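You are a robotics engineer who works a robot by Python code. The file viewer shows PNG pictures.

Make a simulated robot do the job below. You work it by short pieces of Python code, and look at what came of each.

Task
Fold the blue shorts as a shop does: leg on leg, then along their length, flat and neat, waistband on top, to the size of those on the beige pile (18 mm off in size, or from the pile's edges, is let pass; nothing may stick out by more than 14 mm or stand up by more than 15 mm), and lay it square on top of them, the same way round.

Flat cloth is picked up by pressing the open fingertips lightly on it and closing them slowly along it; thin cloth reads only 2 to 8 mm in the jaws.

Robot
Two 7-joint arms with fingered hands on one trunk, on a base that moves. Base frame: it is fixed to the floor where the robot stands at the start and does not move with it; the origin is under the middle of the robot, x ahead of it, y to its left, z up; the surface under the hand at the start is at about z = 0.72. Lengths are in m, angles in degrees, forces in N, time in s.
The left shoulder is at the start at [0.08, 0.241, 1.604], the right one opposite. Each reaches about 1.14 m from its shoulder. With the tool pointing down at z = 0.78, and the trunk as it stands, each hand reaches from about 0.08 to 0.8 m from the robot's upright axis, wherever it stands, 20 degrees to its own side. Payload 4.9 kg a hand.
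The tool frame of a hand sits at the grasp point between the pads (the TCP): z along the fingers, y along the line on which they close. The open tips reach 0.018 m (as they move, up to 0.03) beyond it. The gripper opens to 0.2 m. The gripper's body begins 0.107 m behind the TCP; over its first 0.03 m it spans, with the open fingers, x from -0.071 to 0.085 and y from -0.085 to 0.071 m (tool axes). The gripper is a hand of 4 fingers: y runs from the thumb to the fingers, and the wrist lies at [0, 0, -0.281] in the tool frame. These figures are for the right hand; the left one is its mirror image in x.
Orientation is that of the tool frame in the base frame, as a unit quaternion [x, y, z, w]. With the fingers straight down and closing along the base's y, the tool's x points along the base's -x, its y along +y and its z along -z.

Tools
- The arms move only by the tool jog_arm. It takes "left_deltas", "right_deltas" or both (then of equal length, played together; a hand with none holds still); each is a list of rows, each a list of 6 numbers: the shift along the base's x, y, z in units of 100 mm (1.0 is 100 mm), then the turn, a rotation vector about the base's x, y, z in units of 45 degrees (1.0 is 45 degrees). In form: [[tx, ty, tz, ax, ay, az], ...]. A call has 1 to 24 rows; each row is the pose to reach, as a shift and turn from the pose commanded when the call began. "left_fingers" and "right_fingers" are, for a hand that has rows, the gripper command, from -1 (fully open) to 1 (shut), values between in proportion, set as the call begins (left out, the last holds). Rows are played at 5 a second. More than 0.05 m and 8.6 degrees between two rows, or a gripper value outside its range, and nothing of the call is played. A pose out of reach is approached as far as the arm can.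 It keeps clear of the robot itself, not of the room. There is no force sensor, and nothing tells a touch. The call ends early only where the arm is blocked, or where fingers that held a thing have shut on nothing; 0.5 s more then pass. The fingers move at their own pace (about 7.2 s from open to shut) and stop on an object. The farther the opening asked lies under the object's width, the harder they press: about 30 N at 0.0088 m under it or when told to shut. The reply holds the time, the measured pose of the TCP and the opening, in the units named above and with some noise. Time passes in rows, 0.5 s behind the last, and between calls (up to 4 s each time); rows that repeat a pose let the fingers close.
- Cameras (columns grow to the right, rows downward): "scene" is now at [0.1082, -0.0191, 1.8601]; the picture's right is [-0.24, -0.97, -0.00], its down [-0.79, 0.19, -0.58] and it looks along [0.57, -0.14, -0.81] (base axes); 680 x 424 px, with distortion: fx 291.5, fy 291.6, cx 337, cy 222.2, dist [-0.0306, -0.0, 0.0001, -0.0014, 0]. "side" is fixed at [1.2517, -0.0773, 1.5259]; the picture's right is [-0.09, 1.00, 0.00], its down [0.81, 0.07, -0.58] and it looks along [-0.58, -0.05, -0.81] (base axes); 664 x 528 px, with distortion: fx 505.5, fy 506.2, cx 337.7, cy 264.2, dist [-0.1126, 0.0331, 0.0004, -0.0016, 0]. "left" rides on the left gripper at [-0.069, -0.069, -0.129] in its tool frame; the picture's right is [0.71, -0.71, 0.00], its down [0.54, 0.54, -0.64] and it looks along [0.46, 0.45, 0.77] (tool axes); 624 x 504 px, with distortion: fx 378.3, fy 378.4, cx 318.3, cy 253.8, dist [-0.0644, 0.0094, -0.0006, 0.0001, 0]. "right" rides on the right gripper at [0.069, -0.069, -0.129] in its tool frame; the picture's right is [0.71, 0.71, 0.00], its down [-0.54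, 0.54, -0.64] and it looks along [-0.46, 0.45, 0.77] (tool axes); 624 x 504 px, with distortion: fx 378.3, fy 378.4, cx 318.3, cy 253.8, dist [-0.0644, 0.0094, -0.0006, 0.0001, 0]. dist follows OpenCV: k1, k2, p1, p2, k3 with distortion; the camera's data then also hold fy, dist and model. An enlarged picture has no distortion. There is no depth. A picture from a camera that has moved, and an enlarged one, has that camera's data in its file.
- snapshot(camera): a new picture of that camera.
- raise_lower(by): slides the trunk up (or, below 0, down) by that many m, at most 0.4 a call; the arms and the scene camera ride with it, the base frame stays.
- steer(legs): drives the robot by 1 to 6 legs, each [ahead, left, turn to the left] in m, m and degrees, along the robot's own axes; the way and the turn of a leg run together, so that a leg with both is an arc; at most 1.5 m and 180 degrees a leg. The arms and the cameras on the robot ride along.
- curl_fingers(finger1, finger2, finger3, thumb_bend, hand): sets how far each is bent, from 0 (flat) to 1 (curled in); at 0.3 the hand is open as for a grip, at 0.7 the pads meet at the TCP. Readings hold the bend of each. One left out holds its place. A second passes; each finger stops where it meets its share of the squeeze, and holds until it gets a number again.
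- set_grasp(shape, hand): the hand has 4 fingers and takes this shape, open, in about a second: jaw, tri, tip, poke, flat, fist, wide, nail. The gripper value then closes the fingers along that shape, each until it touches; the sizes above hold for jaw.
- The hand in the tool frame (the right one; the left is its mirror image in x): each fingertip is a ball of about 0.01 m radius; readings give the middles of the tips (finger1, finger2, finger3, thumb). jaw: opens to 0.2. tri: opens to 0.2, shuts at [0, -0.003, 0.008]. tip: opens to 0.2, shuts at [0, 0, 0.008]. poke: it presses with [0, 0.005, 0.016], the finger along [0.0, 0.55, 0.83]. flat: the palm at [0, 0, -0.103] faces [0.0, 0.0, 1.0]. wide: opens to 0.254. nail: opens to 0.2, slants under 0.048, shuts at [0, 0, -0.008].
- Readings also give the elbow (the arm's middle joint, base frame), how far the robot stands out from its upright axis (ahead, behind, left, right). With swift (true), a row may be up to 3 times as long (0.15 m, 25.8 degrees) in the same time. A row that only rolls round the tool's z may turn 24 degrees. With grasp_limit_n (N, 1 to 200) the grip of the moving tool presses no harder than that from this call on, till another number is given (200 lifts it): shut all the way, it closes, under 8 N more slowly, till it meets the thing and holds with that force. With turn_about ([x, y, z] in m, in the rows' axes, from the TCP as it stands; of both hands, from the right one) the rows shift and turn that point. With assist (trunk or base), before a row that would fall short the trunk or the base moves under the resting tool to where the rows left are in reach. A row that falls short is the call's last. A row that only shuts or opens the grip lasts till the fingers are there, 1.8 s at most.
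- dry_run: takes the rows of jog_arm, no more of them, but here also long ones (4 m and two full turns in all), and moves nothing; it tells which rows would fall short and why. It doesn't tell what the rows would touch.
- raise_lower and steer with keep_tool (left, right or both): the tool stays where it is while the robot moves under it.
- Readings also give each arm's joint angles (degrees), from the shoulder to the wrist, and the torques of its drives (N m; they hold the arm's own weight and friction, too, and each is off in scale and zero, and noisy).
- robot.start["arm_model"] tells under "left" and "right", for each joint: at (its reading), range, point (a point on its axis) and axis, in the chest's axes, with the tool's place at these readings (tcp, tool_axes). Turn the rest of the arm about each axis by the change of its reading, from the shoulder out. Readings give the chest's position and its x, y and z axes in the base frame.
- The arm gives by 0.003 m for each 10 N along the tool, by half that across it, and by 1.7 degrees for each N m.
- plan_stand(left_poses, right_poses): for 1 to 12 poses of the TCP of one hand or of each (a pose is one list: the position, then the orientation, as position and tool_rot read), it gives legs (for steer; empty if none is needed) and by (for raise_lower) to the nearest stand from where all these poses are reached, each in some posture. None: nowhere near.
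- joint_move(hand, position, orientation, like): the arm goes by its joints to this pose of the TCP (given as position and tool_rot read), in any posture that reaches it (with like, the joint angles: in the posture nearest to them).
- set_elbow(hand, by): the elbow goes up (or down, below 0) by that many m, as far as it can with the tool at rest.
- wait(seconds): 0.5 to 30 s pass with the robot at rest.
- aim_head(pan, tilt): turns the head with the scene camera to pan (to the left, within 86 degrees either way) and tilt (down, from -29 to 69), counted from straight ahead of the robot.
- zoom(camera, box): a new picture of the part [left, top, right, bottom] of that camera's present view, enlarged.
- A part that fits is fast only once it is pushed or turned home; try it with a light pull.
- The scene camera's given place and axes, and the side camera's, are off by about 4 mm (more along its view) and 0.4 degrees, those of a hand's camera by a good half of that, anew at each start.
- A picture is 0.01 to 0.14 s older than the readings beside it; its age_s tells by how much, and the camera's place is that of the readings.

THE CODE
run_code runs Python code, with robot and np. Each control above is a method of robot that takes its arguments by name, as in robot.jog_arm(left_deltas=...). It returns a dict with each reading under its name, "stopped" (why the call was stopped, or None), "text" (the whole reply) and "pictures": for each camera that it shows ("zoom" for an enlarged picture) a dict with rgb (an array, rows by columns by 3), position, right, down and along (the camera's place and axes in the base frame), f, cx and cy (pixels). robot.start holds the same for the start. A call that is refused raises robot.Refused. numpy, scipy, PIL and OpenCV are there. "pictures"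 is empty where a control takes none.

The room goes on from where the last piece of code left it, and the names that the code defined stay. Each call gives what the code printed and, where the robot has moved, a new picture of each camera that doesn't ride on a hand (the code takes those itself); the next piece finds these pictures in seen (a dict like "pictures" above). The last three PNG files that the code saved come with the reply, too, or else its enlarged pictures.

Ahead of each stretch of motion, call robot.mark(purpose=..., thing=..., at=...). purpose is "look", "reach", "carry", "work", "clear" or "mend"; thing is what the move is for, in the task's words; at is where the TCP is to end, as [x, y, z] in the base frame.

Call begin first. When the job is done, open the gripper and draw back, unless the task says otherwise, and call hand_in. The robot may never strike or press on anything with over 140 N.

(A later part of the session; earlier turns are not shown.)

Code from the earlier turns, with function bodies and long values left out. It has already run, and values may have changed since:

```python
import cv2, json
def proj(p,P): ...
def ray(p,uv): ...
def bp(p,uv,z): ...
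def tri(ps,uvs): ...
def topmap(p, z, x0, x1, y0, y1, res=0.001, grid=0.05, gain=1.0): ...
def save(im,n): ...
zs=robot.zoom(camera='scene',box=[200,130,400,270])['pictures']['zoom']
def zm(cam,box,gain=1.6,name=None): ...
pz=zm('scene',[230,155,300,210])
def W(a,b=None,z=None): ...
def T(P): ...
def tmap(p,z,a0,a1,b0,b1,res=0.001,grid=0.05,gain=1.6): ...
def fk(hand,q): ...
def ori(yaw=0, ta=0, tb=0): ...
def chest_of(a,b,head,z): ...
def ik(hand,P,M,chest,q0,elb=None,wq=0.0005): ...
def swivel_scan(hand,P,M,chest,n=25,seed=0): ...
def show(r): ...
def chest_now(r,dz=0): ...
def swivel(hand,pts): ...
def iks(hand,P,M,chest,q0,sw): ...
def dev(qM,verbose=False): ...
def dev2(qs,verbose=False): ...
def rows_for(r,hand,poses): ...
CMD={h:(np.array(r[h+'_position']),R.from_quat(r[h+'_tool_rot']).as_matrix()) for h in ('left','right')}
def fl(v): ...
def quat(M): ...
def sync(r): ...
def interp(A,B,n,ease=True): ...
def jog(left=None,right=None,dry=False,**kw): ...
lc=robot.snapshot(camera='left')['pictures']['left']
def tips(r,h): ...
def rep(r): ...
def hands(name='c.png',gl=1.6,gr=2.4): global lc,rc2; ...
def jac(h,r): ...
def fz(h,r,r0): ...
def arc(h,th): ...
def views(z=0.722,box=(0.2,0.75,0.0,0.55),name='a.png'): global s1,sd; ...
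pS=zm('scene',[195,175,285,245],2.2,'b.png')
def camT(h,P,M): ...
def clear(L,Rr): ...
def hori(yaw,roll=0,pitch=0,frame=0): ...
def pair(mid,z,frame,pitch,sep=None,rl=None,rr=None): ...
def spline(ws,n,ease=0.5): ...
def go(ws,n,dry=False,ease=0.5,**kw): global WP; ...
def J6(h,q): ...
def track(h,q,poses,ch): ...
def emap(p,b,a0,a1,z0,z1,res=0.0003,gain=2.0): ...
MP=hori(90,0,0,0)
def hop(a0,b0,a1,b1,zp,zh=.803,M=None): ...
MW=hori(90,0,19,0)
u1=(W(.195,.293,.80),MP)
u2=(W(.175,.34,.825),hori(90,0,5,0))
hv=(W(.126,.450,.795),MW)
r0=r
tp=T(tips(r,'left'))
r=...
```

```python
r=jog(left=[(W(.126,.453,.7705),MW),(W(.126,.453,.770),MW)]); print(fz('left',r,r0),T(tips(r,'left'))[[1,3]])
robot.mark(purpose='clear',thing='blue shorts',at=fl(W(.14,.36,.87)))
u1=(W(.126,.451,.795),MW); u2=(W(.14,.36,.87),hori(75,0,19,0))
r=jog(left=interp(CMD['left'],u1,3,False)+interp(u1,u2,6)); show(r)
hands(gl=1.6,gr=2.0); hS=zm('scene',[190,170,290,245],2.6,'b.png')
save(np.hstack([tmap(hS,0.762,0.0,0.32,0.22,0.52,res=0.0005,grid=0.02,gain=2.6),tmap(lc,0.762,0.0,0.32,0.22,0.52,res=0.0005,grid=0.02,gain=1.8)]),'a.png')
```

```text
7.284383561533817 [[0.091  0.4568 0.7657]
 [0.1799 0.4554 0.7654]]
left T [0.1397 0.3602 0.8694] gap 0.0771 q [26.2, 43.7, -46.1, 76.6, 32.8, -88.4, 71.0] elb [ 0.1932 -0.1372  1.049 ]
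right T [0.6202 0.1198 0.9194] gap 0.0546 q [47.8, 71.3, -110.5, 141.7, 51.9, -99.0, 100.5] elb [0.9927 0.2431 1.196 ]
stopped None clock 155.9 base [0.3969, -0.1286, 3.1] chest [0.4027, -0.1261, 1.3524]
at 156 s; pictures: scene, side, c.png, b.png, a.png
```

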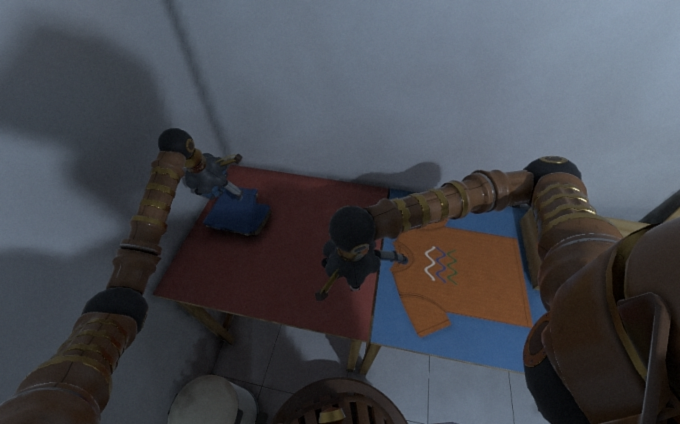

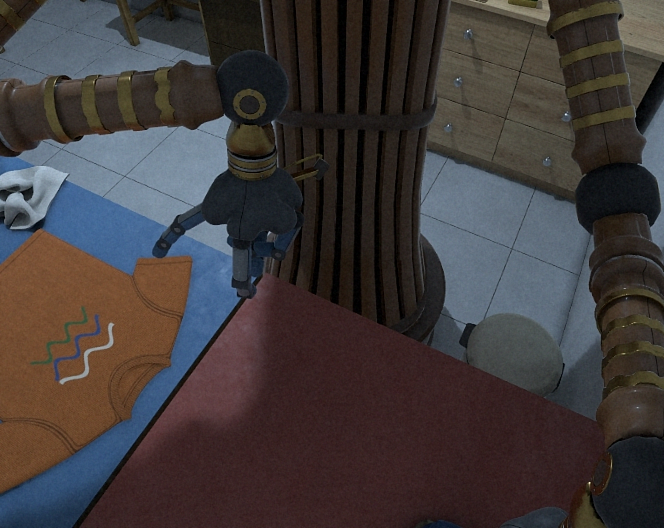

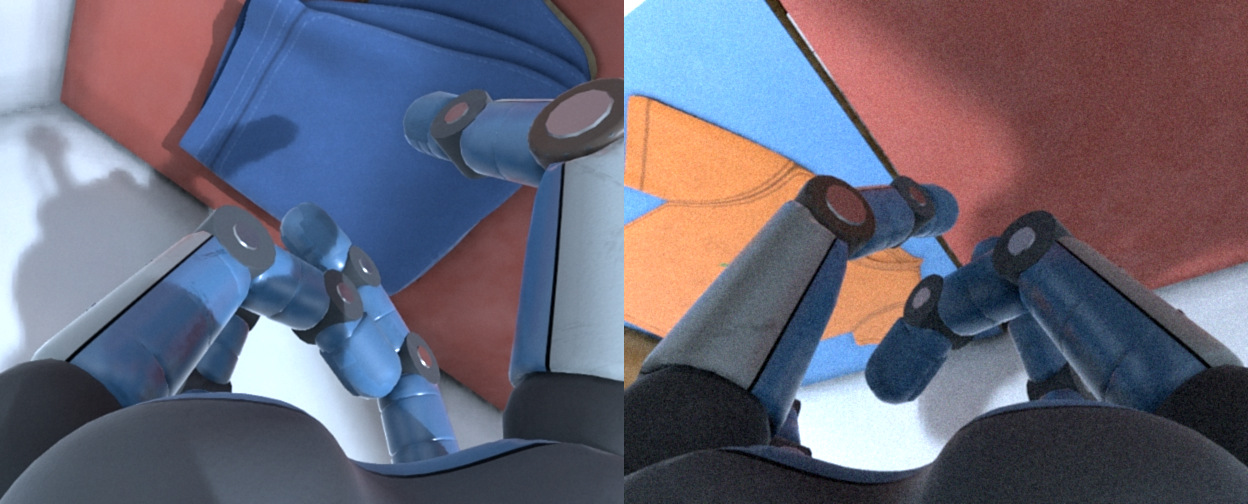

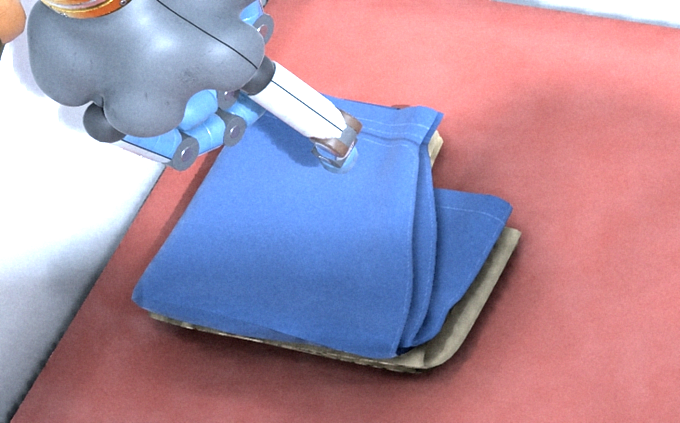

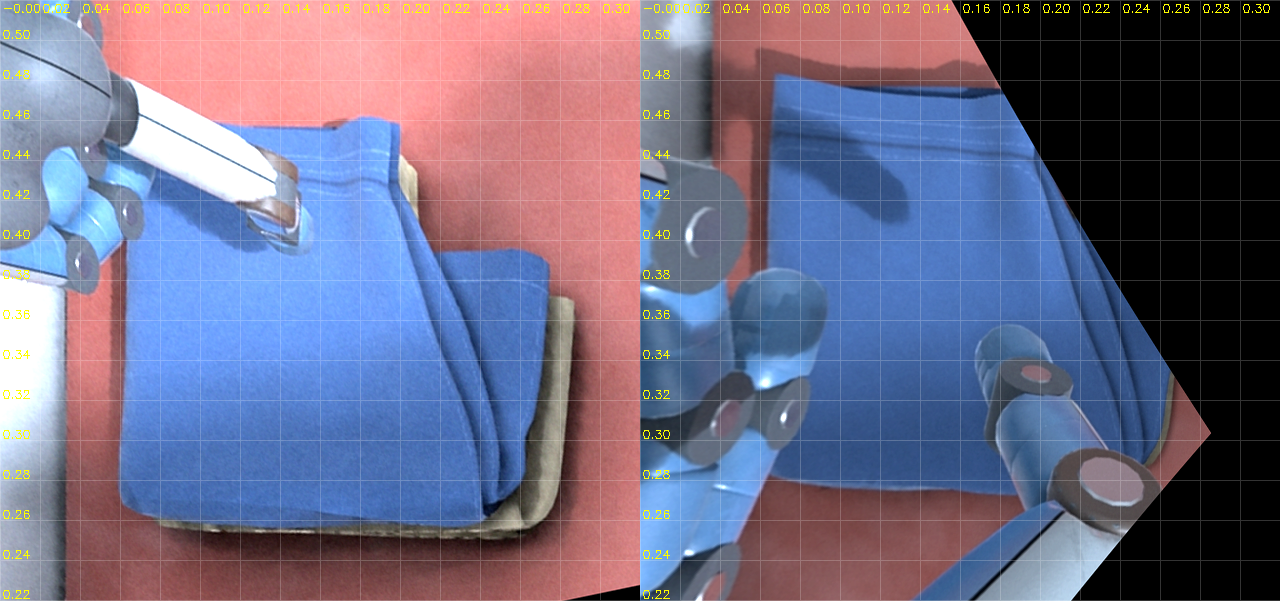

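```python
robot.mark(purpose='look',thing='blue shorts',at=fl(W(.105,.18,.78)))
r=robot.curl_fingers(hand='left',thumb_bend=0.64,finger2=0.58)
v1=(W(.125,.235,.845),hori(35,0,35,0)); v2=(W(.105,.18,.781),hori(-4,0,56,0))
pl=interp(CMD['left'],v1,8,False)+interp(v1,v2,8)
for q,e,s in track('left',r['left_joint angles'],pl,chest_now(r))[1::4]: print(np.round(q),np.round(e,3),round(s))
t=jog(left=pl,dry=True)['text']; print(t)
if t.startswith('every'):
    r=jog(left=pl); show(r); print(T(tips(r,'left')))
    hands(gl=1.6,gr=2.0); print(T(lc['position']))
    pz2=robot.zoom(camera='left',box=[0,0,400,300])['pictures']['zoom']
    save(np.vstack([emap(lc,.29,0.0,.32,.72,.81,gain=1.3),emap(lc,.375,0.0,.32,.72,.81,gain=1.3),emap(lc,.465,0.0,.32,.72,.81,gain=1.3)]),'a.png')
    hS=zm('scene',[190,170,290,245],2.6,'b.png')
```

```text
[ 33.  39. -50.  85.  31. -86.  61.] [ 0.194 -0.179  1.02 ] 30
[ 48.  28. -57.  98.  30. -81.  36.] [ 0.219 -0.266  0.97 ] 26
[ 63.  19. -63. 104.  29. -74.   8.] [ 0.274 -0.324  0.934] 19
[ 83.   3. -68. 103.  36. -63. -39.] [ 0.38  -0.343  0.907] 4
every row is in reach
left fingertips at the last pose, as now bent (base frame): [[1.06, 0.259, 0.814], [1.119, 0.203, 0.811], [1.084, 0.212, 0.784], [1.086, 0.221, 0.755]]
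left T [0.1045 0.1804 0.7805] gap 0.0594 q [82.9, -0.9, -60.9, 100.8, 42.9, -63.2, -58.6] elb [ 0.409  -0.3353  0.905 ]
right T [0.6202 0.1198 0.9193] gap 0.0546 q [47.8, 71.3, -110.4, 141.5, 52.0, -98.9, 100.3] elb [0.9927 0.2431 1.196 ]
stopped None clock 160.5 base [0.3969, -0.1286, 3.1] chest [0.401, -0.1262, 1.3525]
[[0.0786 0.135  0.8137]
 [0.1074 0.2108 0.8112]
 [0.1125 0.1735 0.7847]
 [0.103  0.1731 0.7558]]
[0.1686 0.0318 0.7914]
at 161 s; pictures: scene, side, c.png, a.png, b.png
```

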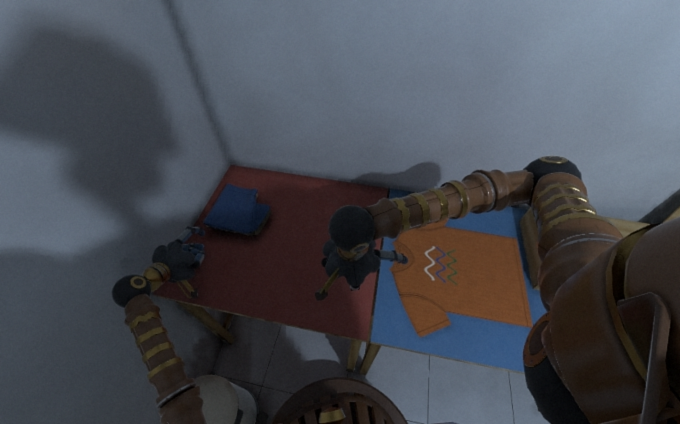

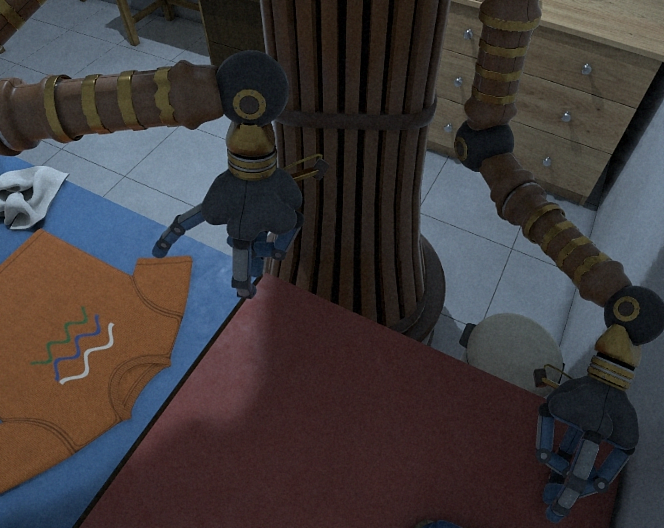

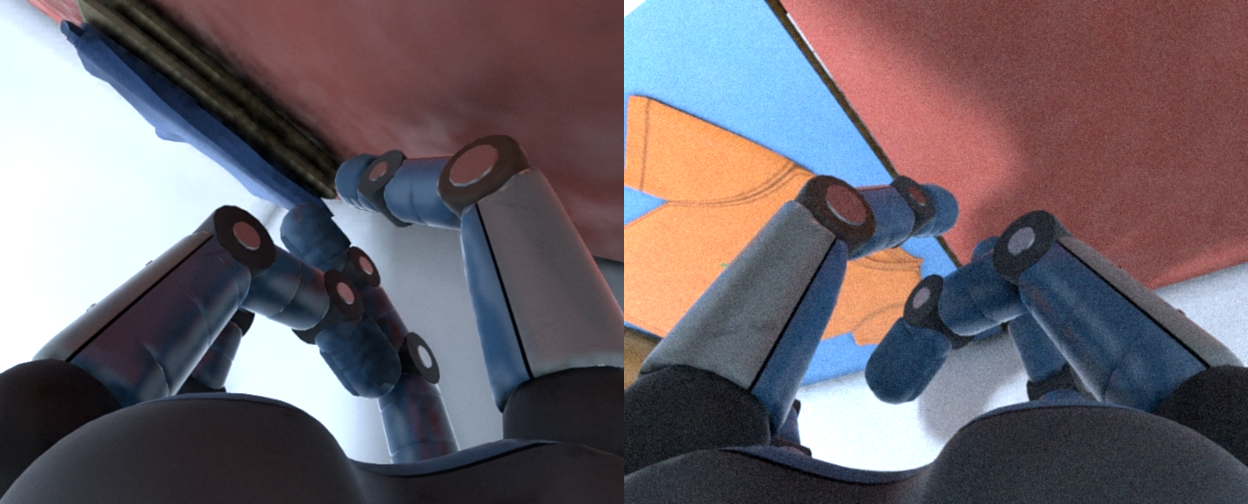

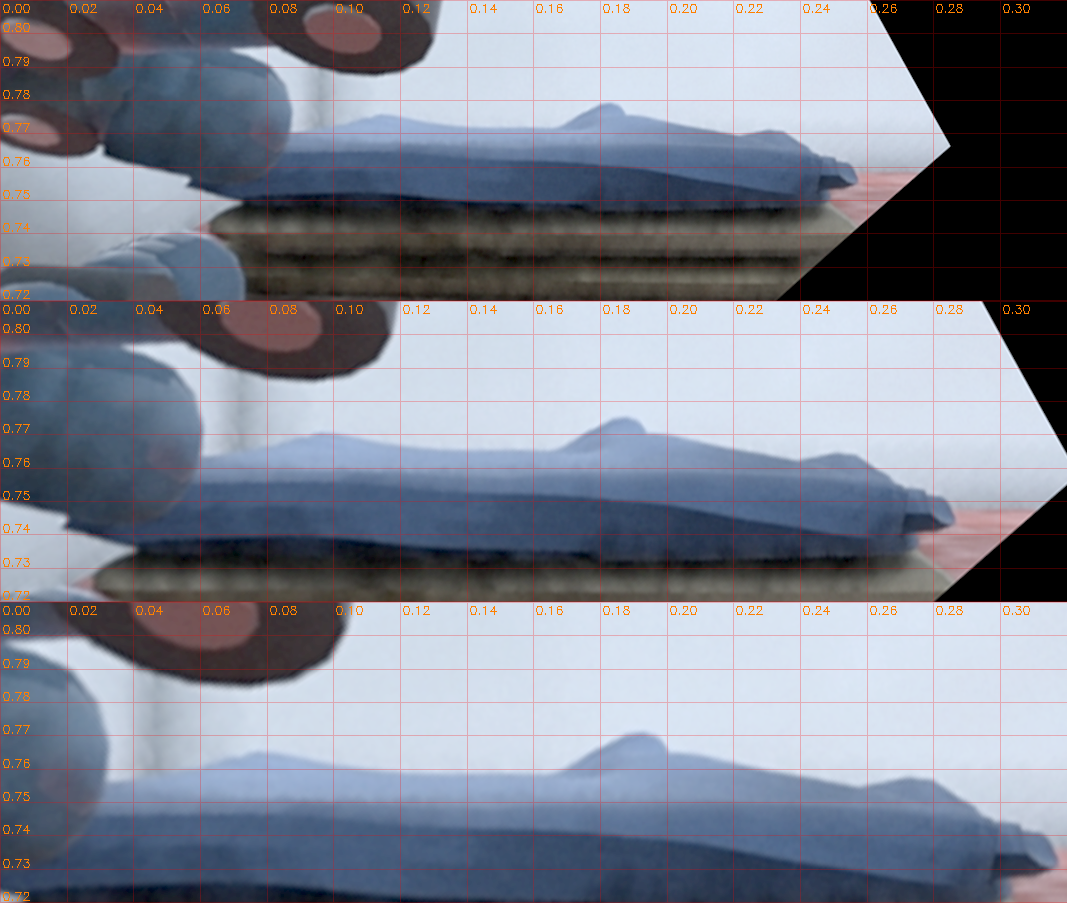

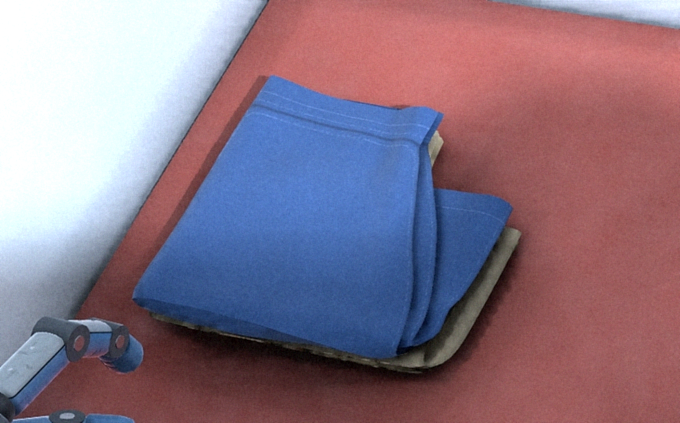

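```python
pile={'wbL':bp(pS,[(260,77)],0.749),'wbR':bp(pS,[(442,108)],0.749),'foldL':bp(pS,[(135,308)],0.745)}
for k,v in pile.items(): print('pile',k,T(v))
print('pile hem2 now',T(bp(hS,[(521,233)],0.741)),'before',T(bp(zs if False else pz,[(506,202)],0.741)))
blue={'wbL':((270,75),.763),'wbR':((444,113),.760),'foldL':((133,297),.758),'foldR':((400,355),.757),'hem':((512,205),.756)}
for k,(u,z) in blue.items(): print('blue',k,T(bp(hS,[u],z)))
A=tmap(hS,0.760,0.0,0.32,0.22,0.52,res=0.0004,grid=0.02,gain=2.6)
Pm=tmap(pz,0.748,0.0-.002,0.32-.002,0.22-.006,0.52-.006,res=0.0004,grid=0,gain=2.0).astype(int)
m=((Pm[...,1]>Pm[...,0]*0.85)&(Pm[...,2]<Pm[...,1]*0.95)&(Pm[...,1]>70)).astype(np.uint8)
m=cv2.morphologyEx(m,cv2.MORPH_CLOSE,np.ones((9,9),np.uint8))
c=max(cv2.findContours(m,cv2.RETR_EXTERNAL,cv2.CHAIN_APPROX_NONE)[0],key=len); cv2.drawContours(A,[c],-1,(255,255,0),1)
save(A,'a.png')
zm('scene',[150,150,630,380],1.8,'b.png');
```

```text
pile wbL [[0.0644 0.4568 0.749 ]]
pile wbR [[0.1923 0.4554 0.749 ]]
pile foldL [[0.0666 0.2694 0.745 ]]
pile hem2 now [[0.2777 0.3838 0.741 ]] before [[0.2731 0.3811 0.741 ]]
blue wbL [[0.0668 0.4671 0.763 ]]
blue wbR [[0.1984 0.4604 0.76  ]]
blue foldL [[0.0587 0.2717 0.758 ]]
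blue foldR [[0.2425 0.2649 0.757 ]]
blue hem [[0.2704 0.3946 0.756 ]]
at 161 s; pictures: a.png, b.png
```

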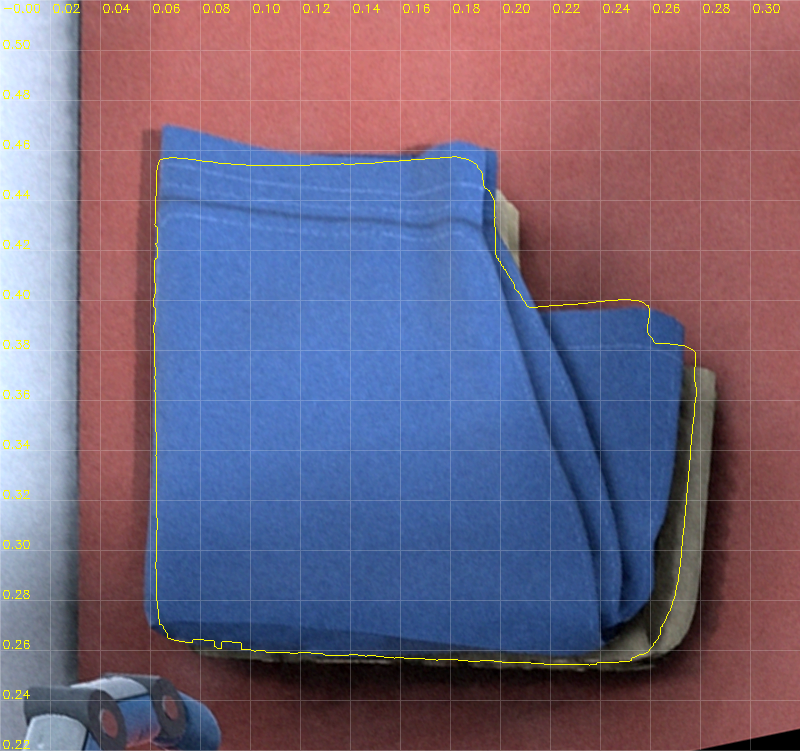

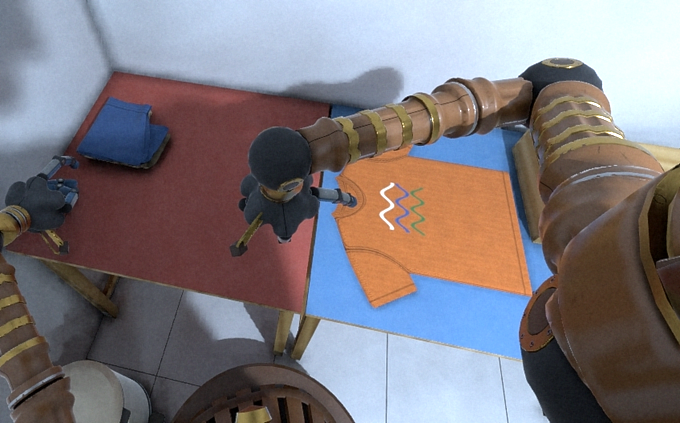

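```python
e1=(W(.18,.15,.86),hori(0,0,40,0)); e2=(W(.29,.11,.92),hori(0,0,25,0))
robot.mark(purpose='clear',thing='blue shorts',at=fl(e2[0]))
pl=interp(CMD['left'],e1,5,False)+interp(e1,e2,6)
t=jog(left=pl,dry=True)['text']; print(t)
if t.startswith('every'):
    r=jog(left=pl); show(r)
    r=robot.set_grasp(shape='jaw',hand='left'); r=robot.set_grasp(shape='jaw',hand='right'); r=robot.wait(seconds=1.5)
    print(r['left_bend'],r['right_bend'],r['left_finger_gap'],r['right_finger_gap'])
    hF=zm('scene',[190,170,290,245],2.4,'b.png')
```

```text
every row is in reach
left fingertips at the last pose, as now bent (base frame): [[0.945, 0.105, 0.971], [0.996, 0.057, 0.93], [0.952, 0.066, 0.927], [0.941, 0.079, 0.902]]
left T [0.29   0.111  0.9199] gap 0.0594 q [66.5, 10.2, -74.9, 132.9, 17.2, -109.8, -5.6] elb [ 0.3423 -0.328   0.915 ]
right T [0.6203 0.12   0.9193] gap 0.0546 q [47.8, 71.3, -110.5, 141.5, 51.9, -98.9, 100.3] elb [0.9927 0.2431 1.196 ]
stopped None clock 163.3 base [0.3969, -0.1285, 3.1] chest [0.4011, -0.1264, 1.3526]
[0.3, 0.3, 0.3, 0.29] [0.3, 0.3, 0.3, 0.3] 0.1987 0.199
at 167 s; pictures: scene, side, b.png
```

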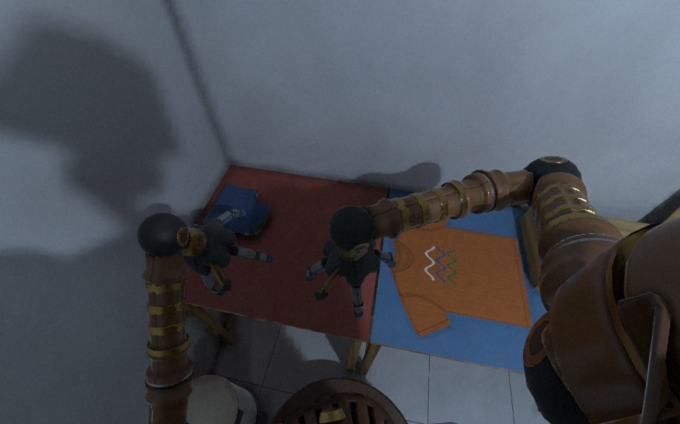

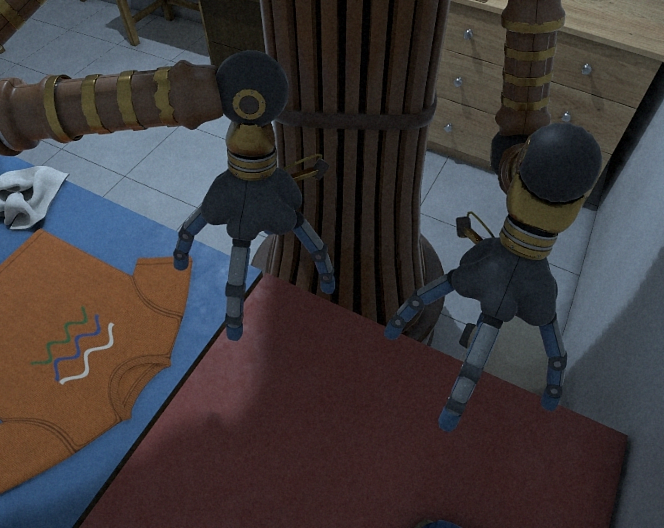

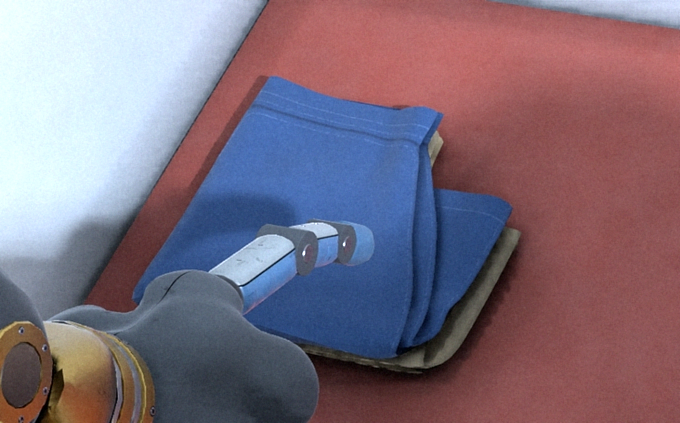

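Request:
hand_in()

```text
Handed in.
```

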